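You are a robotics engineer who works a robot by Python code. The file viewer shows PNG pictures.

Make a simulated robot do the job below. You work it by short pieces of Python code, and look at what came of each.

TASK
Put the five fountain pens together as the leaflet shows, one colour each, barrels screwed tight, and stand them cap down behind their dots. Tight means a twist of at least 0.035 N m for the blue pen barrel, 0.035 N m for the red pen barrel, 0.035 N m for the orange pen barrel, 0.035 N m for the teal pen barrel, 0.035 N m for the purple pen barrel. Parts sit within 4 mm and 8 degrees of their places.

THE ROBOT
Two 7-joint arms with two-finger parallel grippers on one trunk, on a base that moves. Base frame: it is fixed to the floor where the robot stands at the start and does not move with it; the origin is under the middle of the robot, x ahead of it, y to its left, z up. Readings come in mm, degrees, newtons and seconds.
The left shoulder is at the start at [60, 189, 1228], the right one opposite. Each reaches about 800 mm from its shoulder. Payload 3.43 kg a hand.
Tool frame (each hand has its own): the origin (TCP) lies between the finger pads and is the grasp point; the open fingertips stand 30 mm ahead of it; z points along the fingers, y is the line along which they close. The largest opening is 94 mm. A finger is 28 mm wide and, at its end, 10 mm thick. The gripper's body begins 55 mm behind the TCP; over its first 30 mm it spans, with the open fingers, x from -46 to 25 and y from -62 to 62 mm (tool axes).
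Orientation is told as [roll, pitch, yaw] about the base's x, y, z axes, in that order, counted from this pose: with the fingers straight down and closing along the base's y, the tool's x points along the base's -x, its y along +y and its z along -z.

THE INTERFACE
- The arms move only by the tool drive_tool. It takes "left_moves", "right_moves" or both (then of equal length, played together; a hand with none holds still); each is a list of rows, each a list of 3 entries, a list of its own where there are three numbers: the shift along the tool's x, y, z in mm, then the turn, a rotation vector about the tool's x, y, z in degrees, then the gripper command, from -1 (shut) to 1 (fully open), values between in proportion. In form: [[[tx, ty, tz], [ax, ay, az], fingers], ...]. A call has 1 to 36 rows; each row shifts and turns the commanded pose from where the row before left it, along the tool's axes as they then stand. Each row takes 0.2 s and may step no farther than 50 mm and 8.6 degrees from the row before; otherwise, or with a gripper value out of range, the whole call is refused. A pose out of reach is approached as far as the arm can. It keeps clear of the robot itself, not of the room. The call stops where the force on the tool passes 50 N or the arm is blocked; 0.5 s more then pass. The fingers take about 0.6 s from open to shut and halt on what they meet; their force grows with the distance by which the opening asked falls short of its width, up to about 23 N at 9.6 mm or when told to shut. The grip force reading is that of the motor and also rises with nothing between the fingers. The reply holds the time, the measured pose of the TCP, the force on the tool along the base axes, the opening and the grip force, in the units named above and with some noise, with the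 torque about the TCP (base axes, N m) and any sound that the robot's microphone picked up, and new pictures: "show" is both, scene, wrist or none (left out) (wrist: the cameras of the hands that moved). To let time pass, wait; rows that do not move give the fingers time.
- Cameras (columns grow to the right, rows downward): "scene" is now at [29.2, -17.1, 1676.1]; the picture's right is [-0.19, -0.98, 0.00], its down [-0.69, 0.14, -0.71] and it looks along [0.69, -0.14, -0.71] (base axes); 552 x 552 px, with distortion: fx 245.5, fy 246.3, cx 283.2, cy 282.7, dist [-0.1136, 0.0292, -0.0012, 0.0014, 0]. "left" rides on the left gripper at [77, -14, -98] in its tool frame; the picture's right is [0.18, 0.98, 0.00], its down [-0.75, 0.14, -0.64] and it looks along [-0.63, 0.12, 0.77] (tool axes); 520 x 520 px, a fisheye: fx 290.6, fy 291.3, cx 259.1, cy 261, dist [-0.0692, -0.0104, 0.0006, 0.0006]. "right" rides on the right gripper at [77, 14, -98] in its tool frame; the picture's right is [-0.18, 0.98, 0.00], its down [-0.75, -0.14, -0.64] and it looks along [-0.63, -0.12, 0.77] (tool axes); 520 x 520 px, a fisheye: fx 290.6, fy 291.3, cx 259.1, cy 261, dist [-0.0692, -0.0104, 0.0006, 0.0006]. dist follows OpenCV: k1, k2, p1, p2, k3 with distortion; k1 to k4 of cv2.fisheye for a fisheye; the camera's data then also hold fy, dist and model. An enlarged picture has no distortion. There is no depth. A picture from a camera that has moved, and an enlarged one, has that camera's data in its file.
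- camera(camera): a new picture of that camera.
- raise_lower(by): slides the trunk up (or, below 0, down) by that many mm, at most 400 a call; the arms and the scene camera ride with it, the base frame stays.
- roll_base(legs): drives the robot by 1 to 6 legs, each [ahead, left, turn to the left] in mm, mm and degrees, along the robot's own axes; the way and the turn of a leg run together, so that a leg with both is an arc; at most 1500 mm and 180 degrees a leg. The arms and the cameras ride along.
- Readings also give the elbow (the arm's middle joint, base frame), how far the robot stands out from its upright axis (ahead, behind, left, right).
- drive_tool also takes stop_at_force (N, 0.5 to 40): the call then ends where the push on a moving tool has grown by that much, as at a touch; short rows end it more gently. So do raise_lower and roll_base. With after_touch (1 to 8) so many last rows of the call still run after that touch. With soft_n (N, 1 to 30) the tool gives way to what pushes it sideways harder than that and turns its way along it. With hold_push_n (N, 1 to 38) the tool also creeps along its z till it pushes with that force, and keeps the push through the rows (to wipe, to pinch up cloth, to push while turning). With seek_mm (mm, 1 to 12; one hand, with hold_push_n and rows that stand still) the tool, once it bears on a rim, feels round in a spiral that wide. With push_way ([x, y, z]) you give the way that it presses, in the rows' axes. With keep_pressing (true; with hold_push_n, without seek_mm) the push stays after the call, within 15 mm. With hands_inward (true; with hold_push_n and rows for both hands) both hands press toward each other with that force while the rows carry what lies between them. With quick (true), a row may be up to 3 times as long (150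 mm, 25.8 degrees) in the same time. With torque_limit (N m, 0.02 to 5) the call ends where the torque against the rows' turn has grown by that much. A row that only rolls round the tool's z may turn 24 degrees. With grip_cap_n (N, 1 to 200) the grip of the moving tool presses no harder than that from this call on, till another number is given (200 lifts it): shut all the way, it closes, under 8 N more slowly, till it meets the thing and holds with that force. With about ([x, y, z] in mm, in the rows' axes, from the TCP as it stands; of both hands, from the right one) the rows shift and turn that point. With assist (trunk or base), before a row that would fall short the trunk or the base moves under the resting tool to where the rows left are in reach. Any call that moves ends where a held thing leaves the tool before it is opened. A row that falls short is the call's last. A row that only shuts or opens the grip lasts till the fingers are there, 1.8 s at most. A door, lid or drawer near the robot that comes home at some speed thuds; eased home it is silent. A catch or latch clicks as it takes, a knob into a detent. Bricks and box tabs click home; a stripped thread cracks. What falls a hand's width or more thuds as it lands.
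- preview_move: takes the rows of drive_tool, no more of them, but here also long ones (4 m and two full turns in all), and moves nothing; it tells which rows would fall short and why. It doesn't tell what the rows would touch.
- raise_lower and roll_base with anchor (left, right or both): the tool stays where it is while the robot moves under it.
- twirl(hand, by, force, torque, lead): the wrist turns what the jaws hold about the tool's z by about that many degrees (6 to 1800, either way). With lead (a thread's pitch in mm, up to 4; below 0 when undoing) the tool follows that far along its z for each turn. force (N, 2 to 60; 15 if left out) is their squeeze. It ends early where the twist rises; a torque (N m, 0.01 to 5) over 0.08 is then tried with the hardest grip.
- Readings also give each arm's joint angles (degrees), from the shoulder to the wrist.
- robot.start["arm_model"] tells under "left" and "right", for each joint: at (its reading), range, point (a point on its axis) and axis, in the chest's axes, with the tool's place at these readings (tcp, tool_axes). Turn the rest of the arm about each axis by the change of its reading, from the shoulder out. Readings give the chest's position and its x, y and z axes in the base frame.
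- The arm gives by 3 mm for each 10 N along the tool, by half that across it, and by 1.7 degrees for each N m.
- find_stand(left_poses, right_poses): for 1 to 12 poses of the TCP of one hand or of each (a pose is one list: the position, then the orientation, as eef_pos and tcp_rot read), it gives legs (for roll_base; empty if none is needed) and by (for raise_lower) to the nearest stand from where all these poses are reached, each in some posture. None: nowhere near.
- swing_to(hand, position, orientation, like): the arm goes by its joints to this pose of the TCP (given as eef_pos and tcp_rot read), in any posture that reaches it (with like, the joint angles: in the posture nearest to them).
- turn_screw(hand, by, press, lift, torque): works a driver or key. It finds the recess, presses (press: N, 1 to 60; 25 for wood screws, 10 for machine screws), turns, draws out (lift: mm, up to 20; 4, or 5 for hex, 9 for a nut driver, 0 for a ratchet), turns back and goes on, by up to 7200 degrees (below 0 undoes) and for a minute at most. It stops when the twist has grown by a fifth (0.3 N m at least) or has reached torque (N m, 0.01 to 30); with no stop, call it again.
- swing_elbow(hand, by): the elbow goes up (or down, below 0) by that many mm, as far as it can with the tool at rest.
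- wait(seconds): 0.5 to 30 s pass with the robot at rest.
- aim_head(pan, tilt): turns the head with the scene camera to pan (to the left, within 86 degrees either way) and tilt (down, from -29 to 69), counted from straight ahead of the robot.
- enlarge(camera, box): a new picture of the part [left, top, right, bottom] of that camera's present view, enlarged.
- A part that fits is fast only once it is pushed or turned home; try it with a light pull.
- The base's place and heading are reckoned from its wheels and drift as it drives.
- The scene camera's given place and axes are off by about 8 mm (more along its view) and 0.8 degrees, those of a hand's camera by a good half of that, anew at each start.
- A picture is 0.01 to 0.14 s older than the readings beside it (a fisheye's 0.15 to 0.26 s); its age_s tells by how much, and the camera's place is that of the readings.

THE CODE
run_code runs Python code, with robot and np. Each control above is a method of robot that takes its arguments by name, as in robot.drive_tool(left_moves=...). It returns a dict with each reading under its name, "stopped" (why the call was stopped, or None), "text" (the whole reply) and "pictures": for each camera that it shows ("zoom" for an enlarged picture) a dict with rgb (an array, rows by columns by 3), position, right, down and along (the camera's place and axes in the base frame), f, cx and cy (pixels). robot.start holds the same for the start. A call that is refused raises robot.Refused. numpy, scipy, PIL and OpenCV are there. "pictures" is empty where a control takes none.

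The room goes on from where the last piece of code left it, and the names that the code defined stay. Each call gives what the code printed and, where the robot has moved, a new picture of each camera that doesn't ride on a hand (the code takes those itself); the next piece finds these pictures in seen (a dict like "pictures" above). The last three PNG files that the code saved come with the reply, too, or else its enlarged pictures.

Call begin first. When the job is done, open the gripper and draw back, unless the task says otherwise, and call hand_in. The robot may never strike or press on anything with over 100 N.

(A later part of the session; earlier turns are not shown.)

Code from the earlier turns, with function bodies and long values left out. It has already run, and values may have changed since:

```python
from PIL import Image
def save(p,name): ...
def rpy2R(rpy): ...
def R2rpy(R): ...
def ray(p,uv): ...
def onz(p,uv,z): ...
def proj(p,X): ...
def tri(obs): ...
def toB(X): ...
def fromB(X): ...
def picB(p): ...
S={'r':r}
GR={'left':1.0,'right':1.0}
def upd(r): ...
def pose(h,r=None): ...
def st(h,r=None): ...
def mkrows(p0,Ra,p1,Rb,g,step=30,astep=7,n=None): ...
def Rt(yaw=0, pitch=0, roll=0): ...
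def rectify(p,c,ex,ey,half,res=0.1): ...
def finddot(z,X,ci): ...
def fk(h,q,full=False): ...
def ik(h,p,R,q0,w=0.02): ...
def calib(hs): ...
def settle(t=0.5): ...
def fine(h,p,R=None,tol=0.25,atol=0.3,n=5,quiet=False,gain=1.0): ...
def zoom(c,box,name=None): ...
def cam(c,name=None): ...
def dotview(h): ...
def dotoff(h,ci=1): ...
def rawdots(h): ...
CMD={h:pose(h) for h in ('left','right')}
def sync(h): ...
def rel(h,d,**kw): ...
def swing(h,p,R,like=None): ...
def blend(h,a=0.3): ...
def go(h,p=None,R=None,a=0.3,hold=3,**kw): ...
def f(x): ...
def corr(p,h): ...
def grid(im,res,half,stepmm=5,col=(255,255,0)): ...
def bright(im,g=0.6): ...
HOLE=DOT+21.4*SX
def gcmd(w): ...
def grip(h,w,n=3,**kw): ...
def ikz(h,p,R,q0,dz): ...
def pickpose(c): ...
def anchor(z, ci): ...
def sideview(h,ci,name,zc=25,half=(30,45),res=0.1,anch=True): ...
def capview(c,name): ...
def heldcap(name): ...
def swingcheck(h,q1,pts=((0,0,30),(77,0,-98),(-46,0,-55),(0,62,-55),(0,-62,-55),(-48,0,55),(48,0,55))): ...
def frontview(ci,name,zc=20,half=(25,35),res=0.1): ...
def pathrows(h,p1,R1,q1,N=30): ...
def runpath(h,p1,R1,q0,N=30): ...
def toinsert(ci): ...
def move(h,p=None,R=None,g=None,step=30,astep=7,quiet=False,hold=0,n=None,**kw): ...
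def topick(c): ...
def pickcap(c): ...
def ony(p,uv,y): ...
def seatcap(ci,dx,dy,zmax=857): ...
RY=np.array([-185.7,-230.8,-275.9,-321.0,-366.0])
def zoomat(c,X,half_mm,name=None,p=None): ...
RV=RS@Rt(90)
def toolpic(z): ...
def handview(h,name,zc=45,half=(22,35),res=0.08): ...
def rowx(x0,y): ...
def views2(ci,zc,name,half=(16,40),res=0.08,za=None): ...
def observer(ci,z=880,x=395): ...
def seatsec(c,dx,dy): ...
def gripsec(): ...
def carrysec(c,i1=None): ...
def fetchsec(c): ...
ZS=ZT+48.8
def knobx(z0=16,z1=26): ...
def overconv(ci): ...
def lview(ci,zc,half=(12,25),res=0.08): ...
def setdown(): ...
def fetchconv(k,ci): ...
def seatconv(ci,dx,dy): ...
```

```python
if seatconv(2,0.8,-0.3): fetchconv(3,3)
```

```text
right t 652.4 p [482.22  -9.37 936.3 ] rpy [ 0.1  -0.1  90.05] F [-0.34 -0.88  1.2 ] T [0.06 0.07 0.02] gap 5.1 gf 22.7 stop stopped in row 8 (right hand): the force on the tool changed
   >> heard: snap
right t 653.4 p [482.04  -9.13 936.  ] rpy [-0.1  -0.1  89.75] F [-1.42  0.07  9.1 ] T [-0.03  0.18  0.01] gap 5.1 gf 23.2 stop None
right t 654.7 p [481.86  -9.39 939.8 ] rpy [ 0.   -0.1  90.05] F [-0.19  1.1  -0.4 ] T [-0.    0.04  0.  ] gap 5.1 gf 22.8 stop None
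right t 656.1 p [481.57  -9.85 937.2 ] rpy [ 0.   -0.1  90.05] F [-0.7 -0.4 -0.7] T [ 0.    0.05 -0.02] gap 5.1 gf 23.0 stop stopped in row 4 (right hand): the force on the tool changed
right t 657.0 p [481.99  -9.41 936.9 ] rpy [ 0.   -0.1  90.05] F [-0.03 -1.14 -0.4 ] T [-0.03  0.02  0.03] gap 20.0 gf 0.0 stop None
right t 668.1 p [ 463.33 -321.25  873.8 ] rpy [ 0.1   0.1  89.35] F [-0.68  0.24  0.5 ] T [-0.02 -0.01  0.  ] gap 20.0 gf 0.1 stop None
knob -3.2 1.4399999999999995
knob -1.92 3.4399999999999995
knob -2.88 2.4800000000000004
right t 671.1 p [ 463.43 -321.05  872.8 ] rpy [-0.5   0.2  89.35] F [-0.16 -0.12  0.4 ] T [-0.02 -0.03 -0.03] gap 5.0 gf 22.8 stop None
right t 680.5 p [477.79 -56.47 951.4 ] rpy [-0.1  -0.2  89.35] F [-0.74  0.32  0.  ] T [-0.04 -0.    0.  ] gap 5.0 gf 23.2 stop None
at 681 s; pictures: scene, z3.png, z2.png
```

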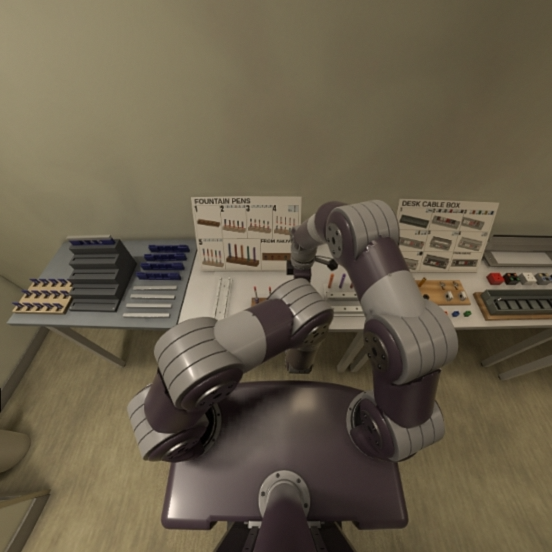

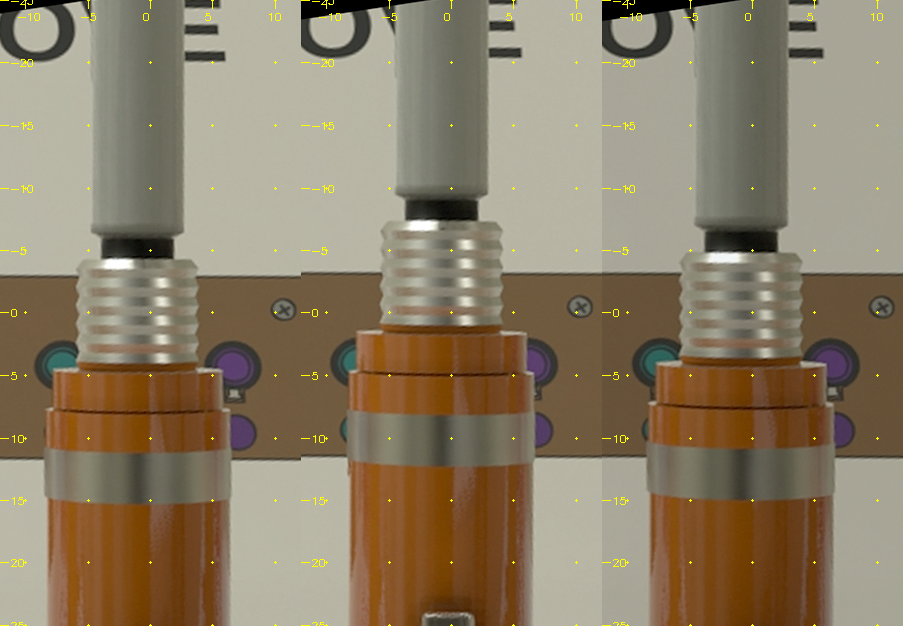

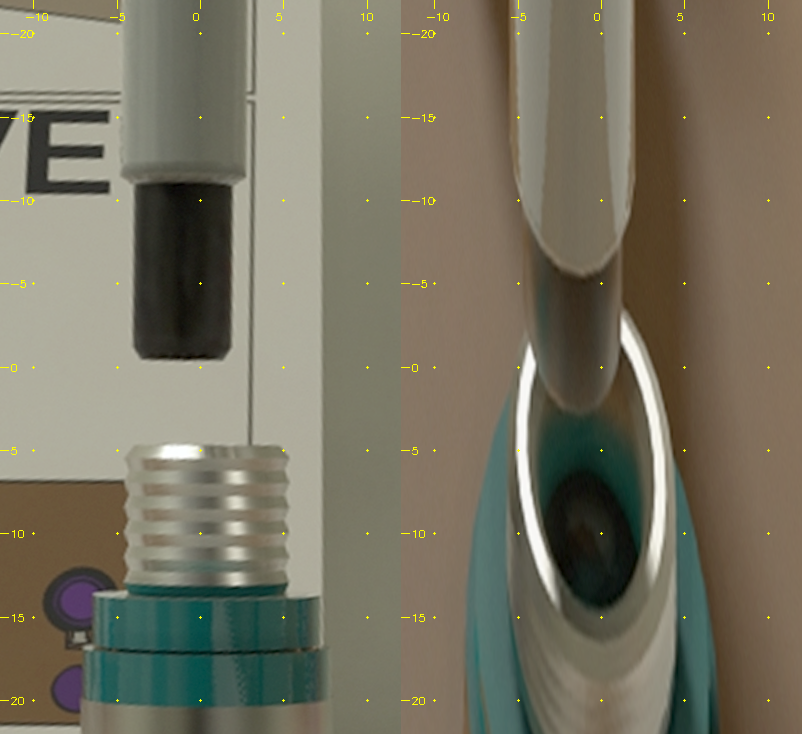

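```python
rel('right',[1.1,-1.3,-2.5],hold=3)
views2(3,ZS+5,'z2.png',half=(12,22),res=0.06);
```

```text
right t 681.4 p [478.8  -58.83 947.7 ] rpy [-0.1  -0.2  89.35] F [-0.4 -0.3  0.2] T [-0.05  0.03  0.  ] gap 5.0 gf 22.9 stop None
at 681 s; pictures: scene, z2.png
```

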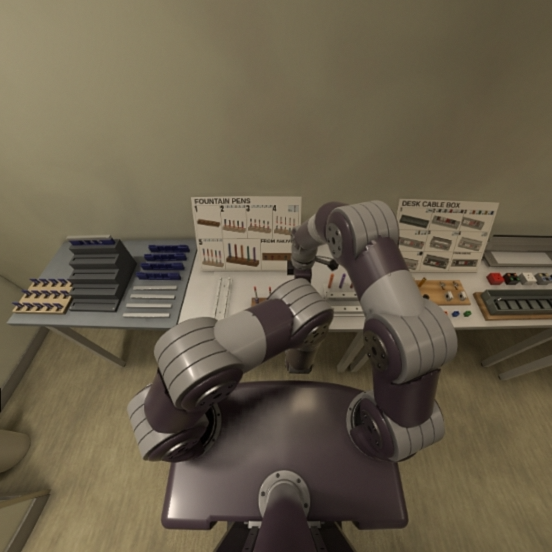

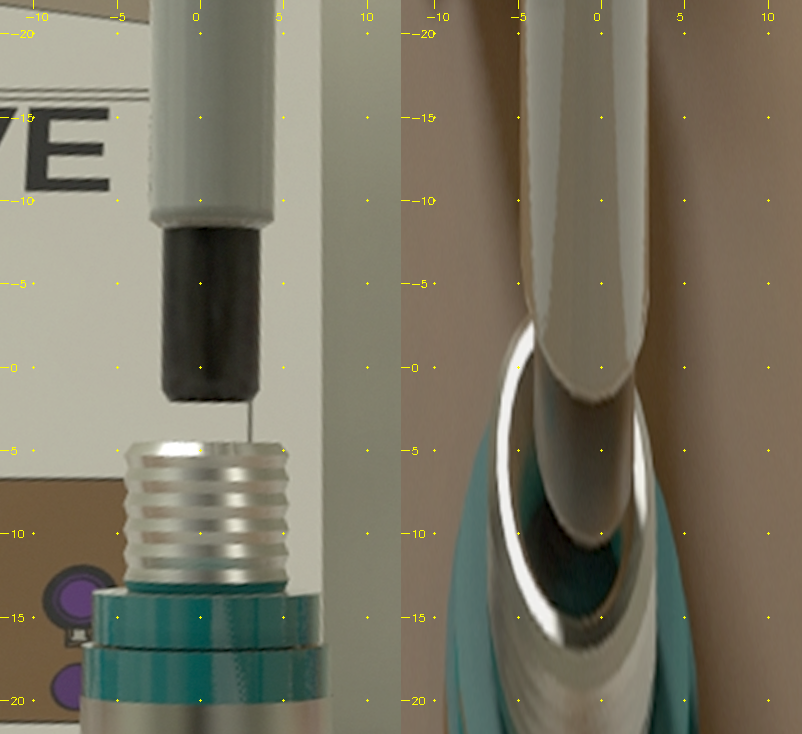

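```python
if seatconv(3,-0.4,0.2): fetchconv(4,4)
```

```text
right t 683.4 p [480.6  -58.24 945.5 ] rpy [-0.1  -0.2  89.35] F [ 0.16 -0.38  1.3 ] T [-0.01 -0.03  0.  ] gap 5.0 gf 22.6 stop stopped in row 4 (right hand): the force on the tool changed
NOT DOWN / no snap
at 683 s; pictures: scene, z3.png
```

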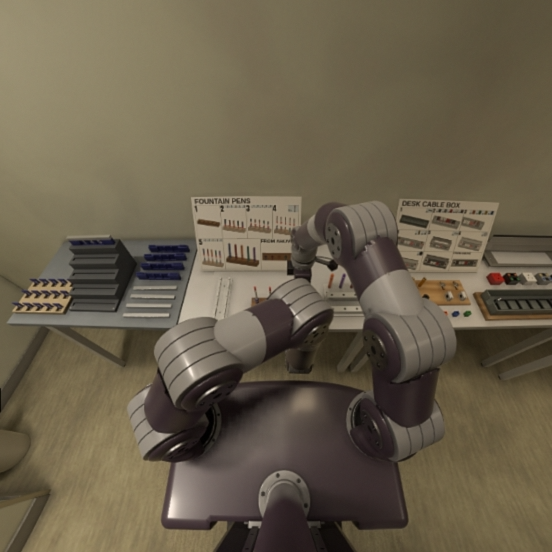

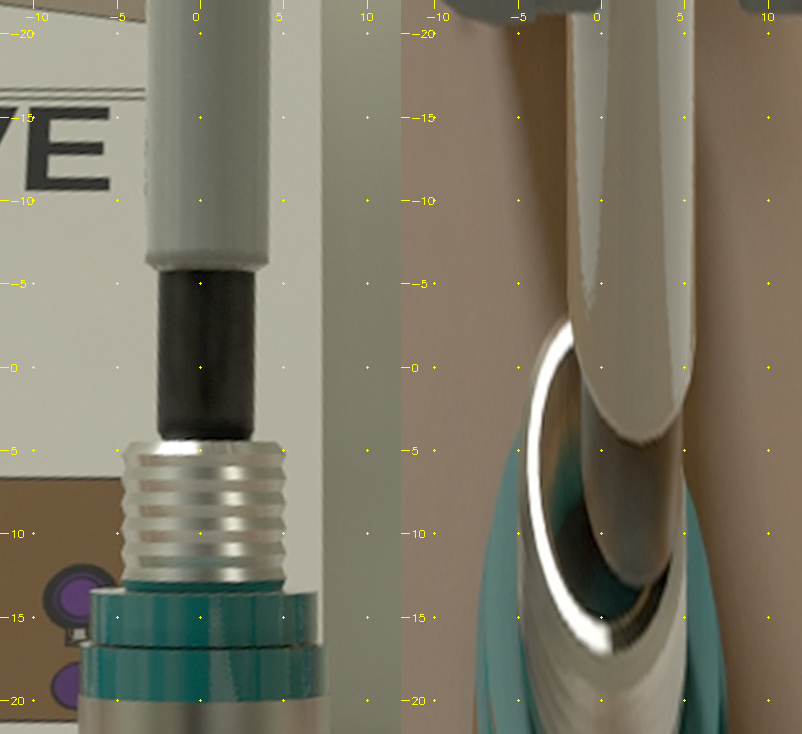

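```python
rel('right',[0,0,1.5],hold=1,quiet=True); rel('right',[-1.5,0,0],hold=3)
views2(3,ZS+5,'z2.png',half=(12,22),res=0.06);
```

```text
right t 685.0 p [480.16 -58.82 947.3 ] rpy [-0.1  -0.2  89.35] F [ 0.43  1.44 -0.4 ] T [-0.02 -0.03  0.02] gap 5.0 gf 22.8 stop None
at 685 s; pictures: scene, z2.png
```

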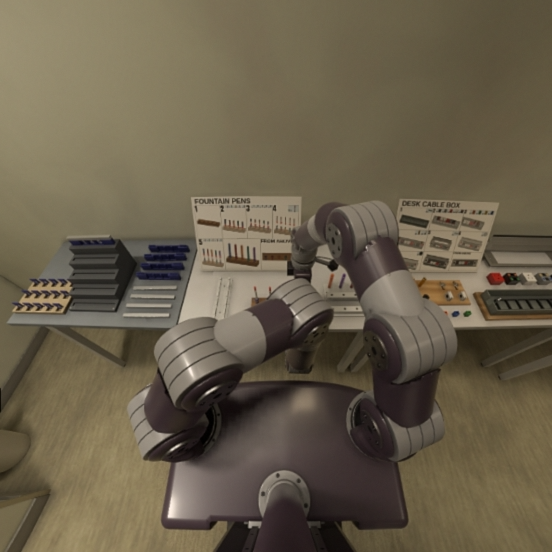

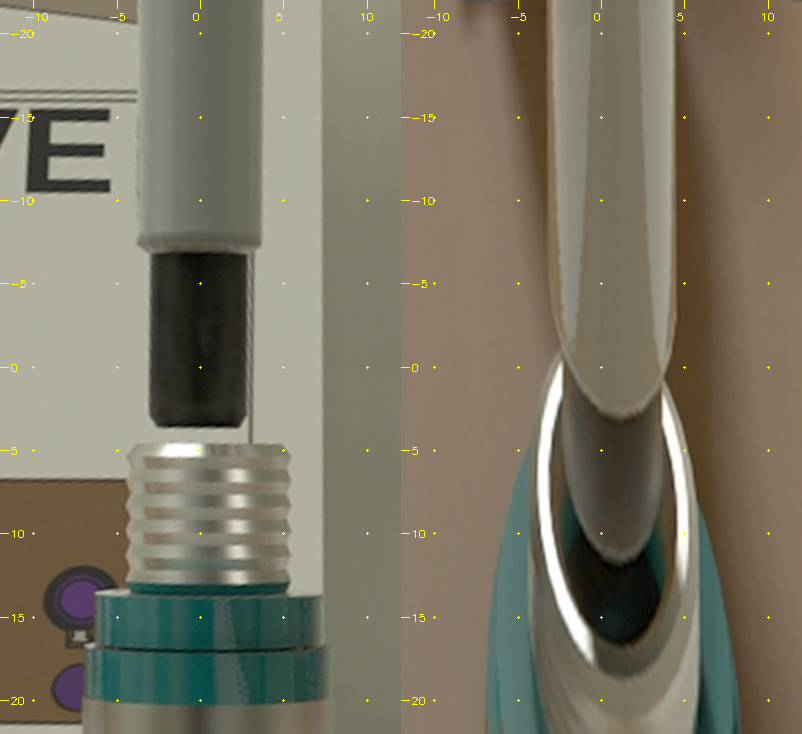

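```python
if seatconv(3,-0.2,-0.4): fetchconv(4,4)
```

```text
right t 687.8 p [479.54 -58.66 936.  ] rpy [-0.1  -0.2  89.35] F [-0.32  0.26  0.8 ] T [ 0.05  0.03 -0.01] gap 5.0 gf 22.8 stop stopped in row 8 (right hand): the force on the tool changed
   >> heard: snap
right t 688.9 p [479.9  -58.64 935.7 ] rpy [-0.2  -0.2  89.35] F [0.26 0.32 9.3 ] T [ 0.02  0.06 -0.01] gap 5.0 gf 23.8 stop None
right t 690.2 p [479.08 -58.88 939.6 ] rpy [-0.1   0.   89.35] F [0.48 0.36 0.  ] T [ 0.02  0.03 -0.04] gap 5.0 gf 23.6 stop None
right t 691.6 p [478.96 -58.22 935.7 ] rpy [ 0.    0.   89.35] F [-0.62  0.66  0.7 ] T [0.05 0.03 0.  ] gap 5.0 gf 23.2 stop stopped in row 4 (right hand): the force on the tool changed
right t 692.5 p [478.97 -57.72 935.8 ] rpy [ 0.    0.   89.35] F [ 0.46  0.22 -0.3 ] T [-0.02 -0.    0.05] gap 20.2 gf 0.0 stop None
right t 702.9 p [ 462.04 -366.03  874.1 ] rpy [ 0.    0.   89.85] F [-0.34  0.12  0.  ] T [-0.02 -0.03  0.  ] gap 20.2 gf 0.1 stop None
knob -2.6399999999999997 3.040000000000001
right t 704.1 p [ 462.99 -365.45  875.  ] rpy [ 0.1   0.   89.25] F [-0.3 -0.1  0.5] T [-0.03  0.    0.02] gap 5.1 gf 23.2 stop None
right t 713.4 p [ 478.59 -107.41  951.  ] rpy [-0.3  -0.1  89.85] F [ 0.02  0.14 -0.6 ] T [ 0.02 -0.02  0.01] gap 5.1 gf 23.0 stop None
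at 713 s; pictures: scene, z3.png, z2.png
```

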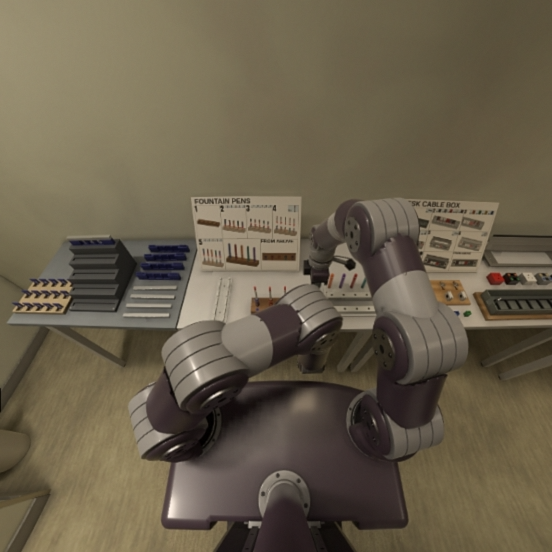

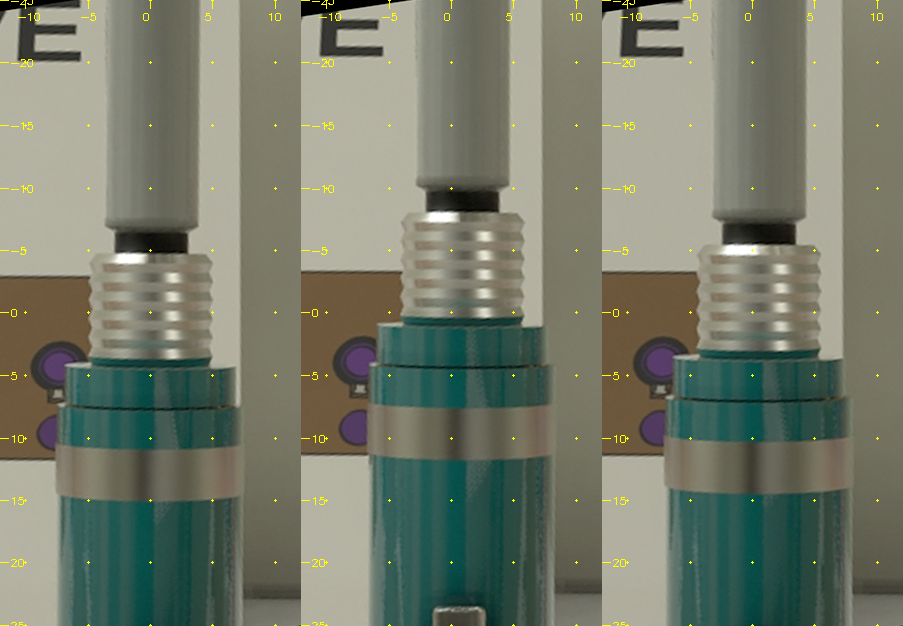

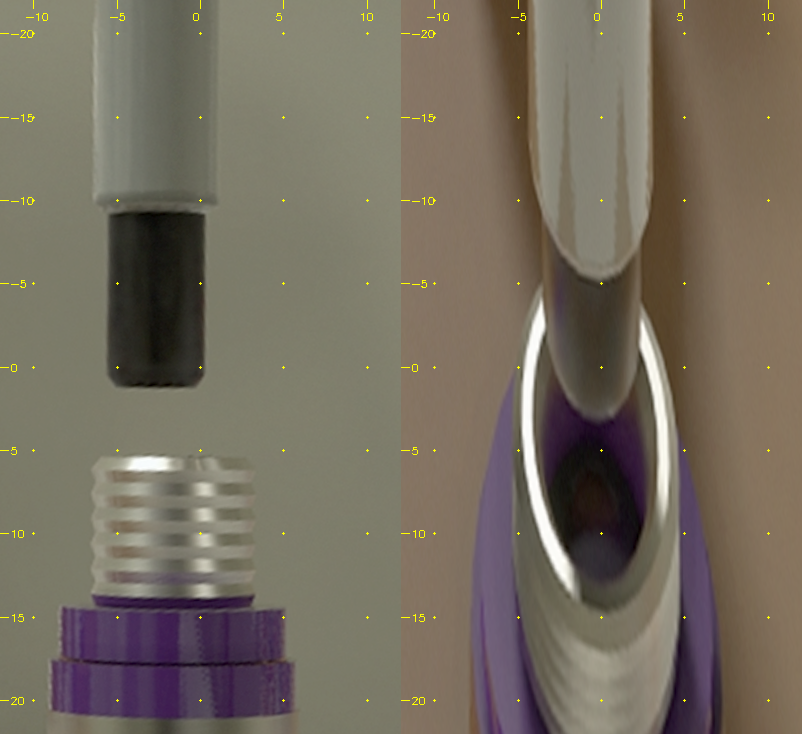

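```python
seatconv(4,0.1,-1.0)
```

```text
right t 716.4 p [ 477.7  -109.07  937.7 ] rpy [-0.3  -0.1  89.85] F [0.08 0.06 1.  ] T [-0.01 -0.01  0.02] gap 5.1 gf 23.4 stop stopped in row 9 (right hand): the force on the tool changed
   >> heard: snap
right t 717.4 p [ 480.78 -109.03  937.3 ] rpy [-0.3   0.   89.85] F [-0.22 -0.54  7.2 ] T [-0.05  0.07 -0.02] gap 5.1 gf 22.9 stop None
right t 718.7 p [ 478.89 -110.18  940.9 ] rpy [-0.3  -0.1  89.85] F [ 0.96 -0.79  0.5 ] T [ 0.03 -0.    0.03] gap 5.1 gf 22.8 stop None
right t 720.2 p [ 480.17 -107.86  938.2 ] rpy [-0.3  -0.1  89.85] F [-0.08 -0.56  0.  ] T [ 0.01 -0.02 -0.05] gap 5.1 gf 23.3 stop stopped in row 5 (right hand): the force on the tool changed
right t 721.2 p [ 480.07 -107.56  938.3 ] rpy [-0.2  -0.1  89.85] F [-0.2  0.1 -0.6] T [ 0.01  0.03 -0.03] gap 19.8 gf 0.1 stop None
at 723 s; pictures: scene, z3.png
```

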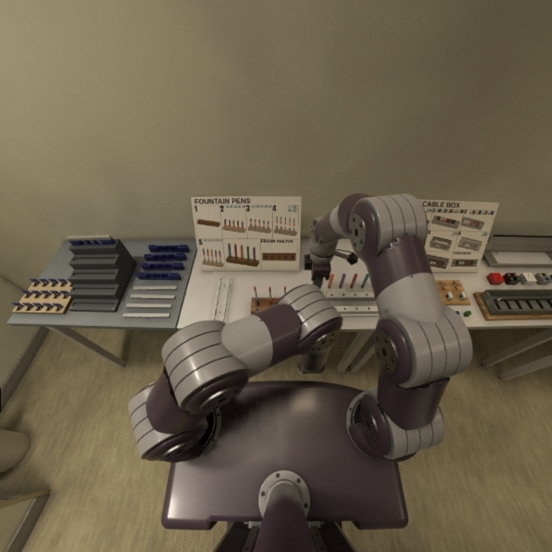

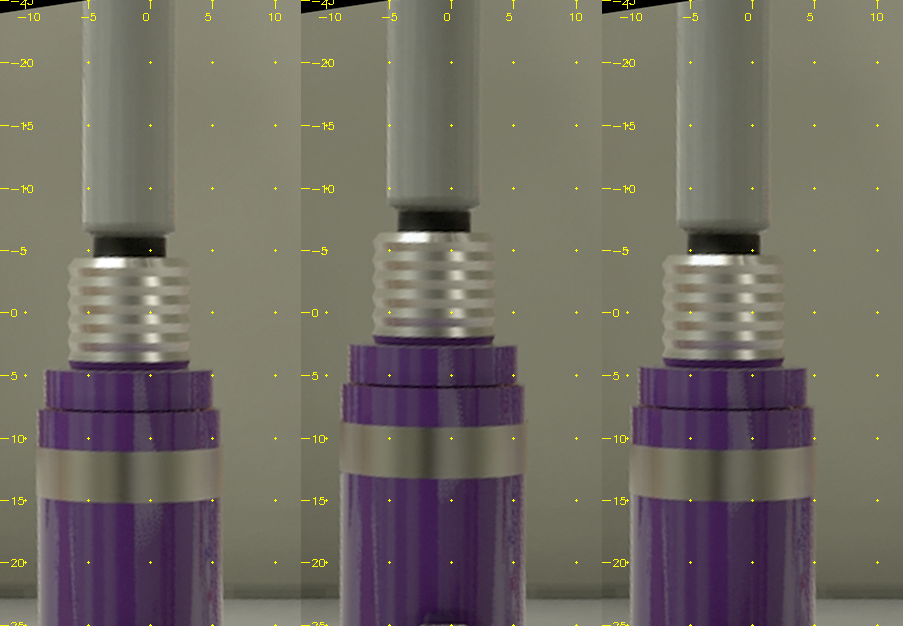

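```python
p=CMD['right'][0]; go('right',[p[0],p[1],980],RV,quiet=True)
go('right',[500,-250,980],RV,quiet=True)
observer(0,z=890)
r=upd(robot.raise_lower(by=45,anchor='both')); st('left'); st('right'); print(r['chest position'])
blend('left',0.5); blend('right',0.5)
for p_ in ([481,92,1035],[481,92,950],[574,-366,874],[574,-186,874],[574,-366,1030]):
    print(p_,*ik('right',p_,RV,S['r']['right_joint angles']))
grip('right',26)
x=rowx(573.5,RY[4]); y=RY[4]
go('right',[x,y,960],RV,quiet=True,a=0.4); go('right',[x,y,925],RV,quiet=True,a=0.4,step=15); go('right',[x,y,906],RV,step=8)
i1=handview('right',None,zc=45,half=(15,35))
r=go('right',[x,y,875],RV,step=4,stop_at_force=3,a=0)
i2=handview('right',None,zc=30,half=(15,35))
Image.fromarray(np.hstack([i1,i2])).save('z1.png'); print(S['r']['right_joint angles'])
```

```text
left t 729.1 p [396.82 124.13 890.  ] rpy [  0.3  -59.9   -0.75] F [-1.06 -0.41  0.4 ] T [ 0.03 -0.01  0.01] gap 94.0 gf 0.1 stop None
right t 729.1 p [ 500.66 -251.38  978.6 ] rpy [-0.2  -0.1  89.85] F [1.24 0.17 0.3 ] T [ 0.03 -0.03 -0.02] gap 19.8 gf 0.0 stop None
[105.1, 137.6, 1201.2]
[481, 92, 1035] [-33.86  56.14 -10.92  82.33  -0.05  52.   -55.59] 1.0710522727851508
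[481, 92, 950] [-33.85  53.03  17.17  63.83  -0.05  45.96 -55.59] 0.012144621544254185
[574, -366, 874] [  18.92   74.11    9.44   46.88   -0.02   49.52 -108.38] 0.016106205574473058
[574, -186, 874] [ -0.45  65.43  16.04  56.45  -0.04  42.04 -89.  ] 0.008986197044723157
[574, -366, 1030] [  18.91   61.2   -12.16   75.14   -0.02   52.   -108.38] 10.75369404752735
right t 730.1 p [ 499.09 -250.43  979.2 ] rpy [-0.2  -0.2  89.85] F [0.56 0.42 0.1 ] T [0.01 0.01 0.02] gap 26.1 gf 0.0 stop None
right t 734.4 p [ 572.6  -366.72  906.1 ] rpy [ 0.   -0.1  89.35] F [-0.44 -0.58  0.8 ] T [-0.    0.04 -0.02] gap 26.1 gf 0.0 stop None
right t 736.8 p [ 571.94 -366.84  875.  ] rpy [ 0.   -0.1  89.35] F [ 0.38  0.16 -0.3 ] T [-0.02 -0.02 -0.02] gap 26.1 gf 0.0 stop None
[19.0, 72.2, 12.0, 46.4, 0.1, 49.1, -108.5]
at 737 s; pictures: scene, z1.png
```

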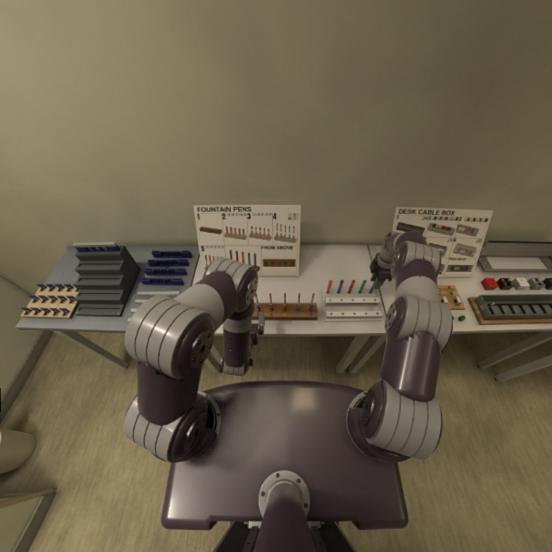

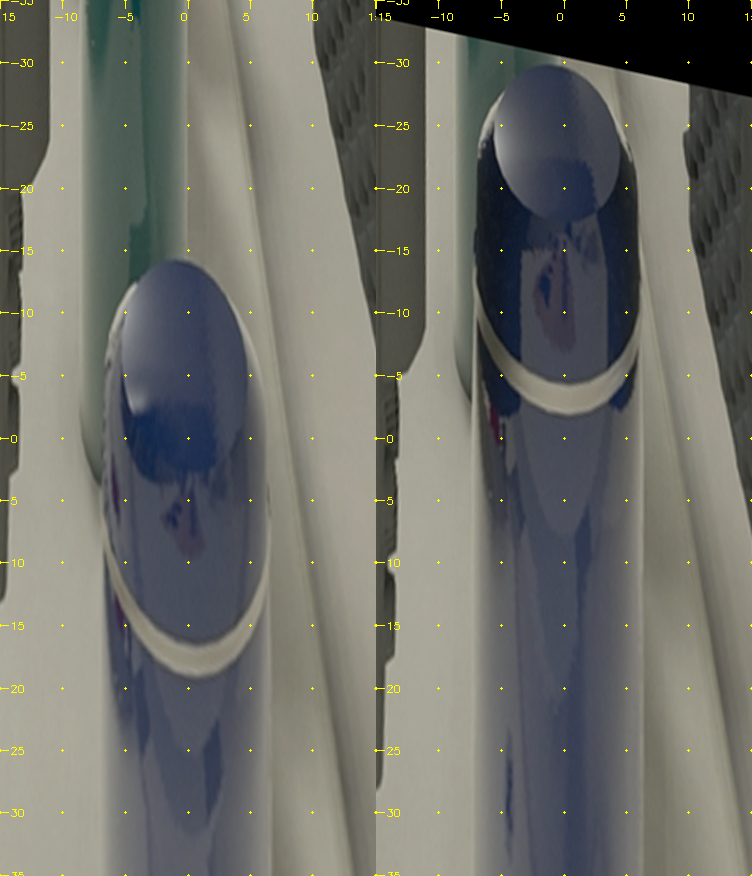

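```python
grip('right',0,n=4)
r=go('right',CMD['right'][0]+[0,0,70],step=4,stop_at_force=5,a=0)
if not r['stopped']:
    go('right',CMD['right'][0]+[0,0,25],step=10,a=0.2)
    handview('right','z1.png',zc=70,half=(15,50)); cam('right','r.png')
```

```text
right t 738.0 p [ 572.1  -366.72  874.7 ] rpy [-0.1  -0.2  89.95] F [-0.2 -0.4  0.4] T [ 0.01 -0.04  0.01] gap 12.4 gf 22.8 stop None
right t 742.4 p [ 573.58 -366.87  944.9 ] rpy [ 0.   -0.2  89.95] F [-0.56  0.08  0.1 ] T [0.01 0.03 0.02] gap 12.4 gf 23.0 stop None
right t 743.7 p [ 573.06 -366.51  971.  ] rpy [ 0.   -0.2  89.95] F [-0.58 -0.56  0.  ] T [0.04 0.01 0.01] gap 12.4 gf 23.2 stop None
at 744 s; pictures: scene, z1.png, r.png
```

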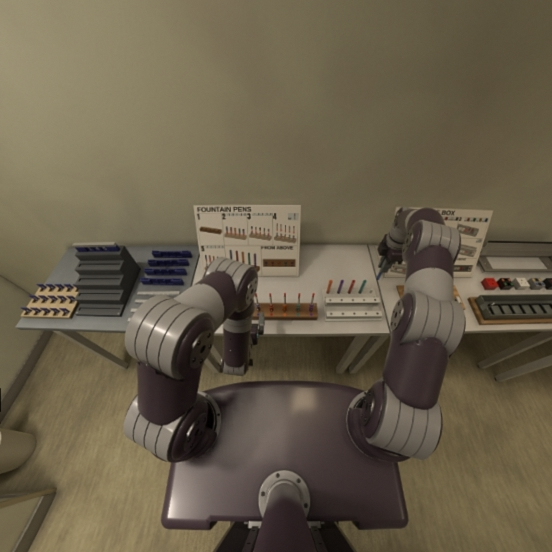

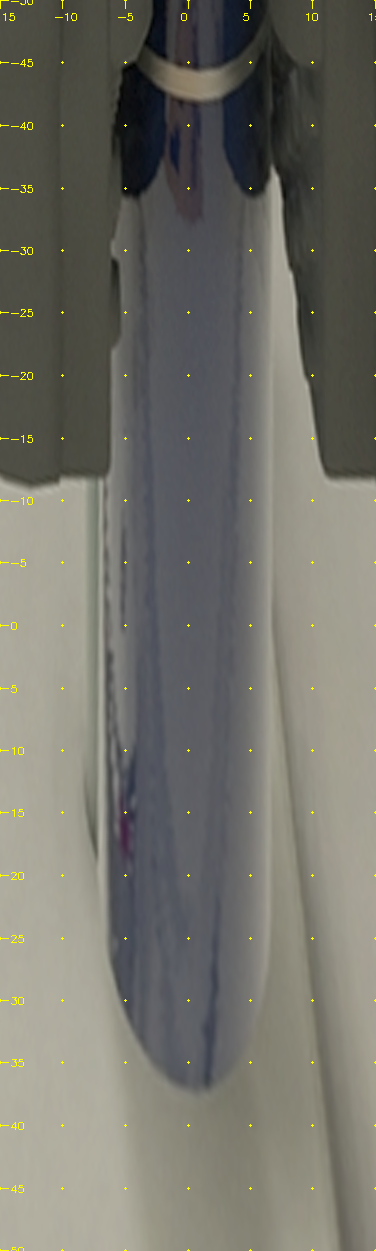

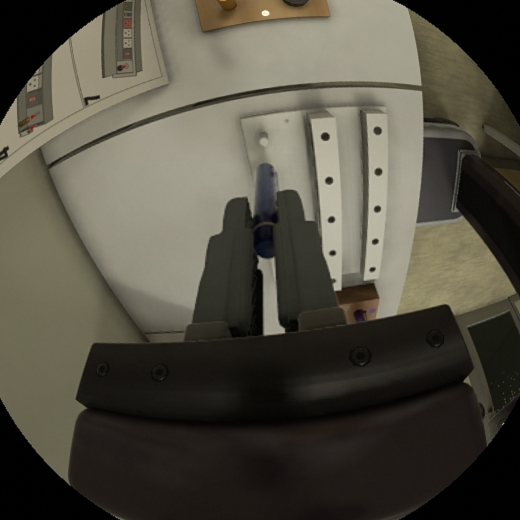

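```python
ZK=922.2
def overbar(ci):
    p=CMD['right'][0]
    go('right',[512,p[1],985],RV,quiet=True)
    go('right',[512,p[1],1022],RV,quiet=True)
    go('right',[512,HOLE[ci][1],1022],RV,a=0.4,quiet=True)
    observer(ci,z=915)
    go('right',[HOLE[ci][0],HOLE[ci][1],1022],RV,a=0.3,quiet=True,step=12)
    go('right',[HOLE[ci][0],HOLE[ci][1],ZK+90+4],RV,step=6,a=0); print(S['r']['right_joint angles'])
    views2(ci,ZK,'z2.png',half=(12,25),res=0.06)
overbar(0)
```

```text
RESYNC err [-2.89 -5.34 -1.1 ] 0.2 [-31.4, 52.8, 12.0, 60.3, 0.1, 54.9, -58.0]
right t 754.4 p [ 480.56   91.1  1014.7 ] rpy [-0.1   0.2  89.65] F [-0.46 -0.72  0.9 ] T [-0.01  0.   -0.05] gap 12.4 gf 22.7 stop None
[-33.9, 46.7, 16.0, 66.6, -0.3, 50.7, -55.6]
at 754 s; pictures: scene, z2.png
```

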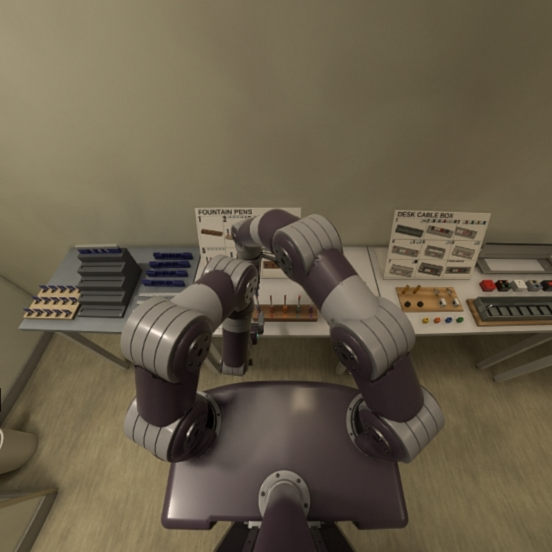

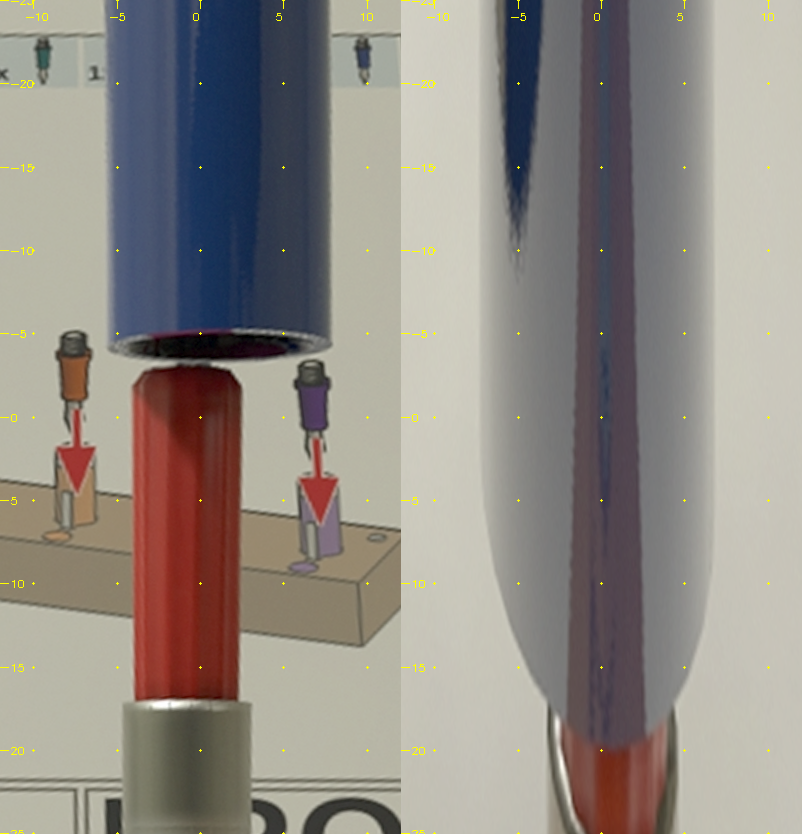

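```python
ZK=925.2
rel('right',[0,0,1.5],hold=1,quiet=True); rel('right',[0.9,1.9,0],hold=3)
views2(0,ZK-10,'z2.png',half=(12,30),res=0.07);
```

```text
right t 755.8 p [ 481.54   92.45 1015.6 ] rpy [-0.1   0.2  89.65] F [-0.52  0.36  0.1 ] T [ 0.01 -0.   -0.01] gap 12.4 gf 22.8 stop None
at 756 s; pictures: scene, z2.png
```

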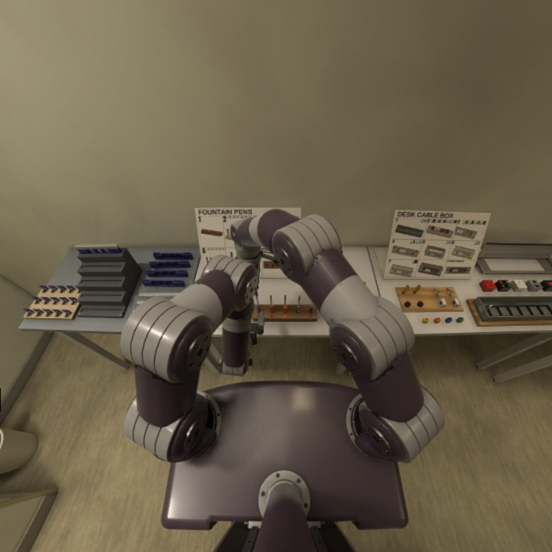

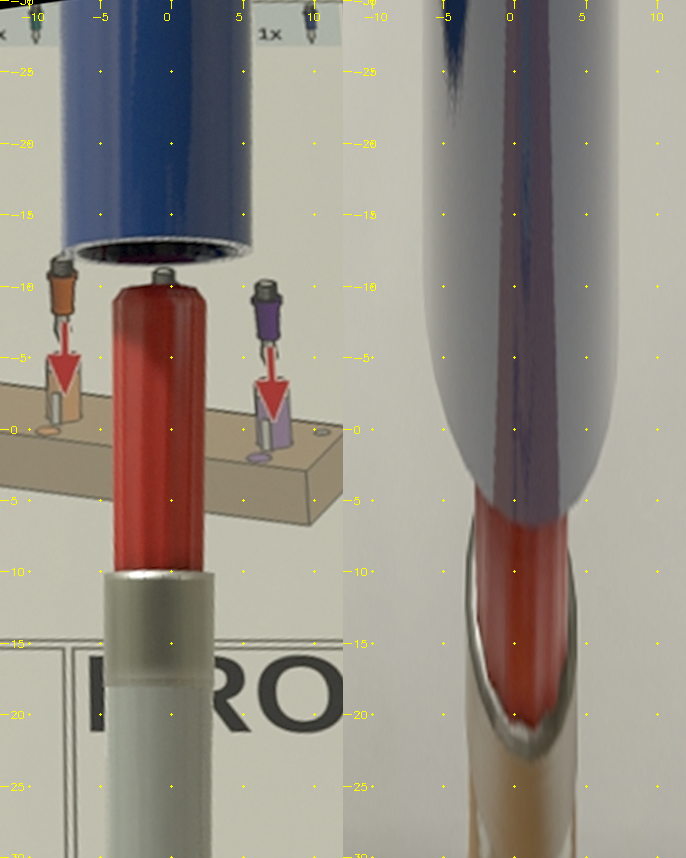

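```python
r=go('right',CMD['right'][0]+[0,0,-64],step=4,stop_at_force=2.5,a=0)
observer(0,z=885)
views2(0,ZS,'z2.png',half=(12,25),res=0.06);
```

```text
right t 759.8 p [482.63  93.51 953.8 ] rpy [-0.2   0.2  89.65] F [-0.3  0.4 -0.1] T [ 0.    0.01 -0.01] gap 12.4 gf 23.0 stop None
at 761 s; pictures: scene, z2.png
```

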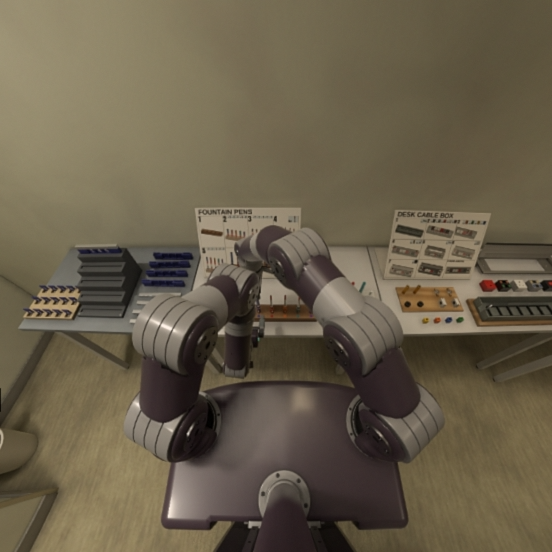

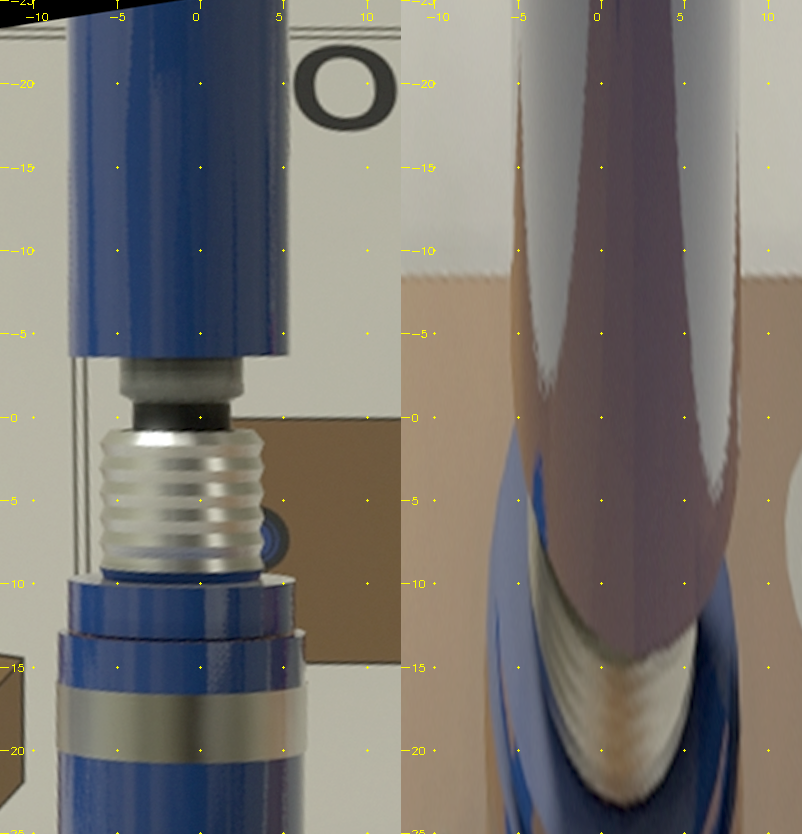

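```python
rel('right',[-0.7,-0.1,0],hold=2,quiet=True)
r=go('right',CMD['right'][0]+[0,0,-15],step=1.5,stop_at_force=2.5,a=0)
views2(0,ZS,'z2.png',half=(12,25),res=0.06); print(r['text'])
```

```text
right t 763.8 p [481.24  92.35 944.  ] rpy [-0.1   0.2  89.65] F [ 0.9  -0.21 -0.4 ] T [-0.03  0.    0.01] gap 12.4 gf 23.3 stop stopped in row 8 (right hand): the force on the tool changed
clock: 763.8
left_eef_pos: [496.1, 5.7, 885.0]
left_tcp_rot: [0.0, -60.2, -37.2]
left_contact_force: [-0.4, 0.0, -0.4]
left_ft_torque: [0.01, -0.01, 0.02]
left_finger_gap: 94.0
left_finger_force: 0.1
left_joint angles: [-21.6, 42.1, 66.5, 95.4, 18.2, -82.9, 8.4]
left_elbow: [393.6, 47.1, 1248.0]
right_eef_pos: [546.1, -72.1, 944.0]
right_tcp_rot: [-0.1, 0.2, 53.1]
right_contact_force: [0.6, -0.7, -0.4]
right_ft_torque: [-0.02, 0.02, 0.01]
right_finger_gap: 12.4
right_finger_force: 23.3
right_joint angles: [-33.9, 54.9, 18.0, 62.8, -0.3, 44.4, -55.5]
right_elbow: [331.3, -63.6, 1318.7]
right joints allow a turn about the tool's z of: [220.0, -110.0]
trunk travel left (down, up): [-787.0, 203.0]
robot x, y, heading: [104.5, 140.3, -36.6]
stands out: [536.0, 249.0, 275.0, 279.0]
chest position: [105.9, 137.9, 1214.1]
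chest axes: [[0.8038, -0.5949, -0.0017], [0.5949, 0.8038, -0.0006], [0.0017, -0.0006, 1.0]]
head pan, tilt: [0.0, 55.0]
stopped in row 8 (right hand): the force on the tool changed by as much as was asked; the commanded pose now lies on the row's line, as far along as the tool got
at 764 s; pictures: scene, z2.png
```

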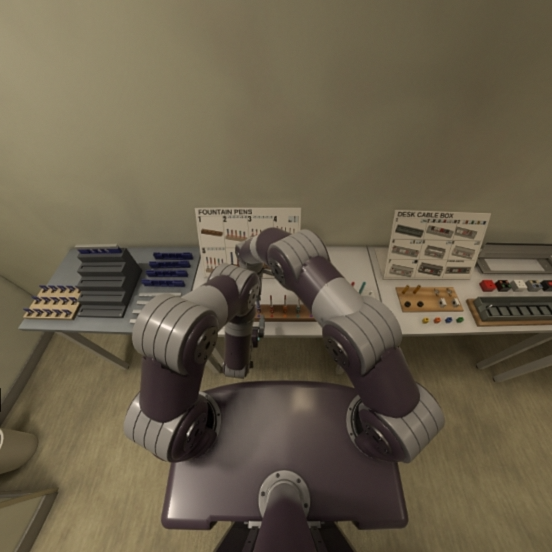

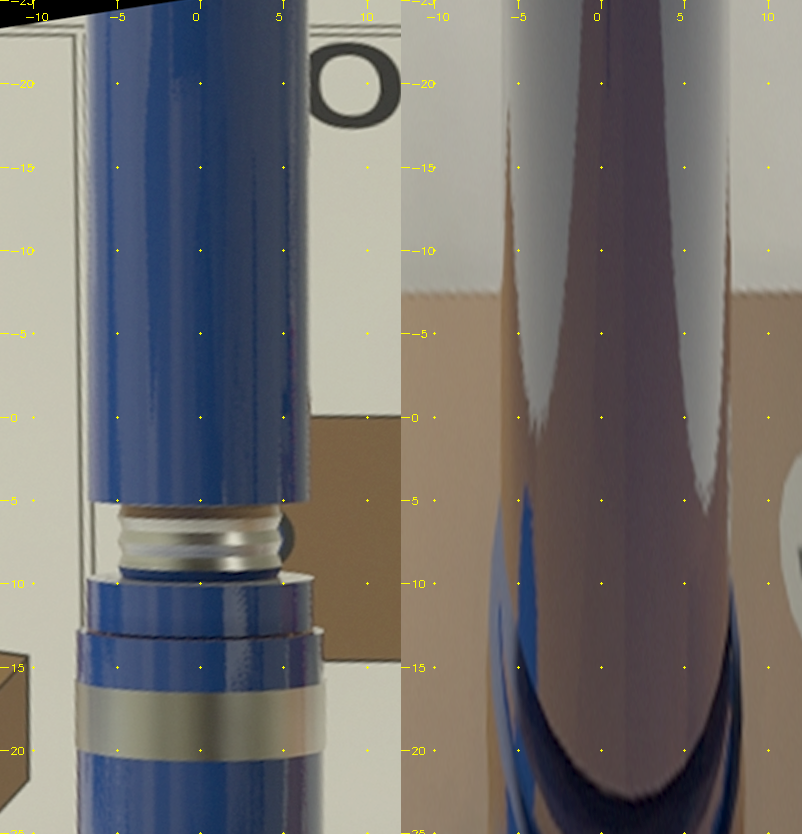

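```python
def twirl(by,force=8,torque=0.05,lead=1.5):
    kw={} if lead is None else {'lead':lead}
    r=upd(robot.twirl(hand='right',by=by,force=force,torque=torque,**kw)); sync('right'); st('right')
    print([l for l in r['text'].split('\n') if not any(l.startswith(k) for k in ('left','right_','clock','trunk','robot x','stands','chest','head pan'))],r['right_joint angles'])
    GR['right']=gcmd(r['right_finger_gap']); return r
r=twirl(360)
Image.fromarray(lview(0,ZS-8,half=(12,22),res=0.06)).save('z2.png')
```

```text
right t 780.6 p [481.58  92.23 942.9 ] rpy [  0.3   -0.4  -90.55] F [ 0.04 -0.22  0.  ] T [-0.02 -0.    0.04] gap 21.8 gf 0.1 stop None
['fingers rolled: 360.0', 'strokes: 3'] [-34.0, 54.3, 19.6, 61.6, -0.7, 44.5, 125.1]
at 781 s; pictures: scene, z2.png
```

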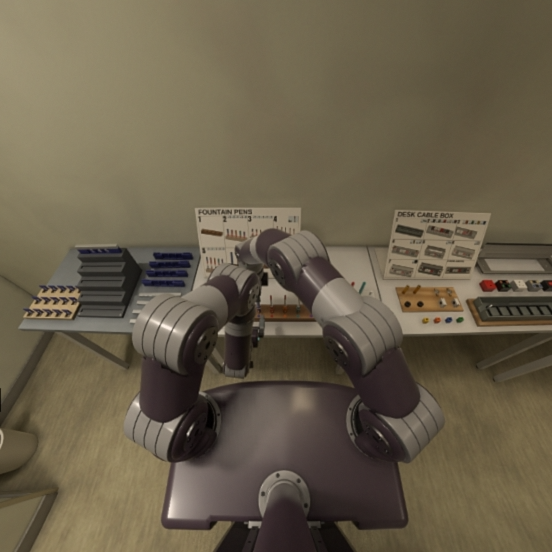

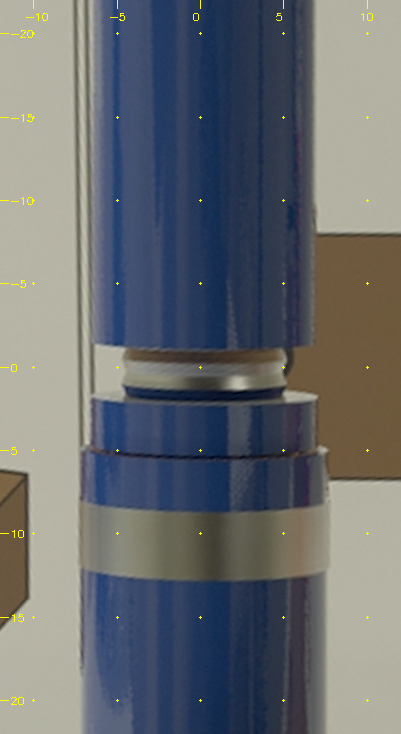

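```python
r=twirl(900)
Image.fromarray(lview(0,ZS-8,half=(12,22),res=0.06)).save('z2.png'); print(r['text'])
```

```text
right t 850.5 p [480.7   91.08 942.2 ] rpy [ -0.5   -0.7  -64.15] F [ 0.07 -0.94  0.2 ] T [0.02 0.01 0.01] gap 21.8 gf 0.0 stop the twist at the wrist rose to the torque asked for
['fingers rolled: 804.0', 'strokes: 9', 'stopped: the twist at the wrist rose to the torque asked for'] [-34.1, 53.9, 21.5, 59.7, -1.0, 45.5, 99.0]
clock: 850.5
left_eef_pos: [496.1, 5.7, 885.0]
left_tcp_rot: [0.0, -60.2, -37.2]
left_contact_force: [0.4, 0.1, 0.4]
left_mean force: [-0.19, -0.01, 0.06]
left_ft_torque: [0.0, -0.01, 0.04]
left_finger_gap: 94.0
left_finger_force: 0.1
left_joint angles: [-21.6, 42.1, 66.5, 95.4, 18.3, -82.9, 8.4]
left_elbow: [393.6, 47.1, 1248.0]
right_eef_pos: [544.9, -72.8, 942.2]
right_tcp_rot: [-0.5, -0.7, -100.7]
right_contact_force: [-0.5, -0.8, 0.2]
right_mean force: [-0.04, -0.08, -0.01]
right_ft_torque: [0.02, 0.0, 0.01]
right_finger_gap: 21.8
right_finger_force: 0.0
right_joint angles: [-34.1, 53.9, 21.5, 59.7, -1.0, 45.5, 99.0]
right_elbow: [330.7, -60.0, 1315.6]
trunk travel left (down, up): [-787.0, 203.0]
robot x, y, heading: [104.5, 140.3, -36.6]
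stands out: [536.0, 249.0, 274.0, 279.0]
chest position: [105.9, 137.8, 1214.1]
chest axes: [[0.8038, -0.5949, -0.0018], [0.5949, 0.8038, -0.0006], [0.0018, -0.0006, 1.0]]
head pan, tilt: [0.0, 55.0]
fingers rolled: 804.0
strokes: 9
stopped: the twist at the wrist rose to the torque asked for
at 851 s; pictures: scene, z2.png
```

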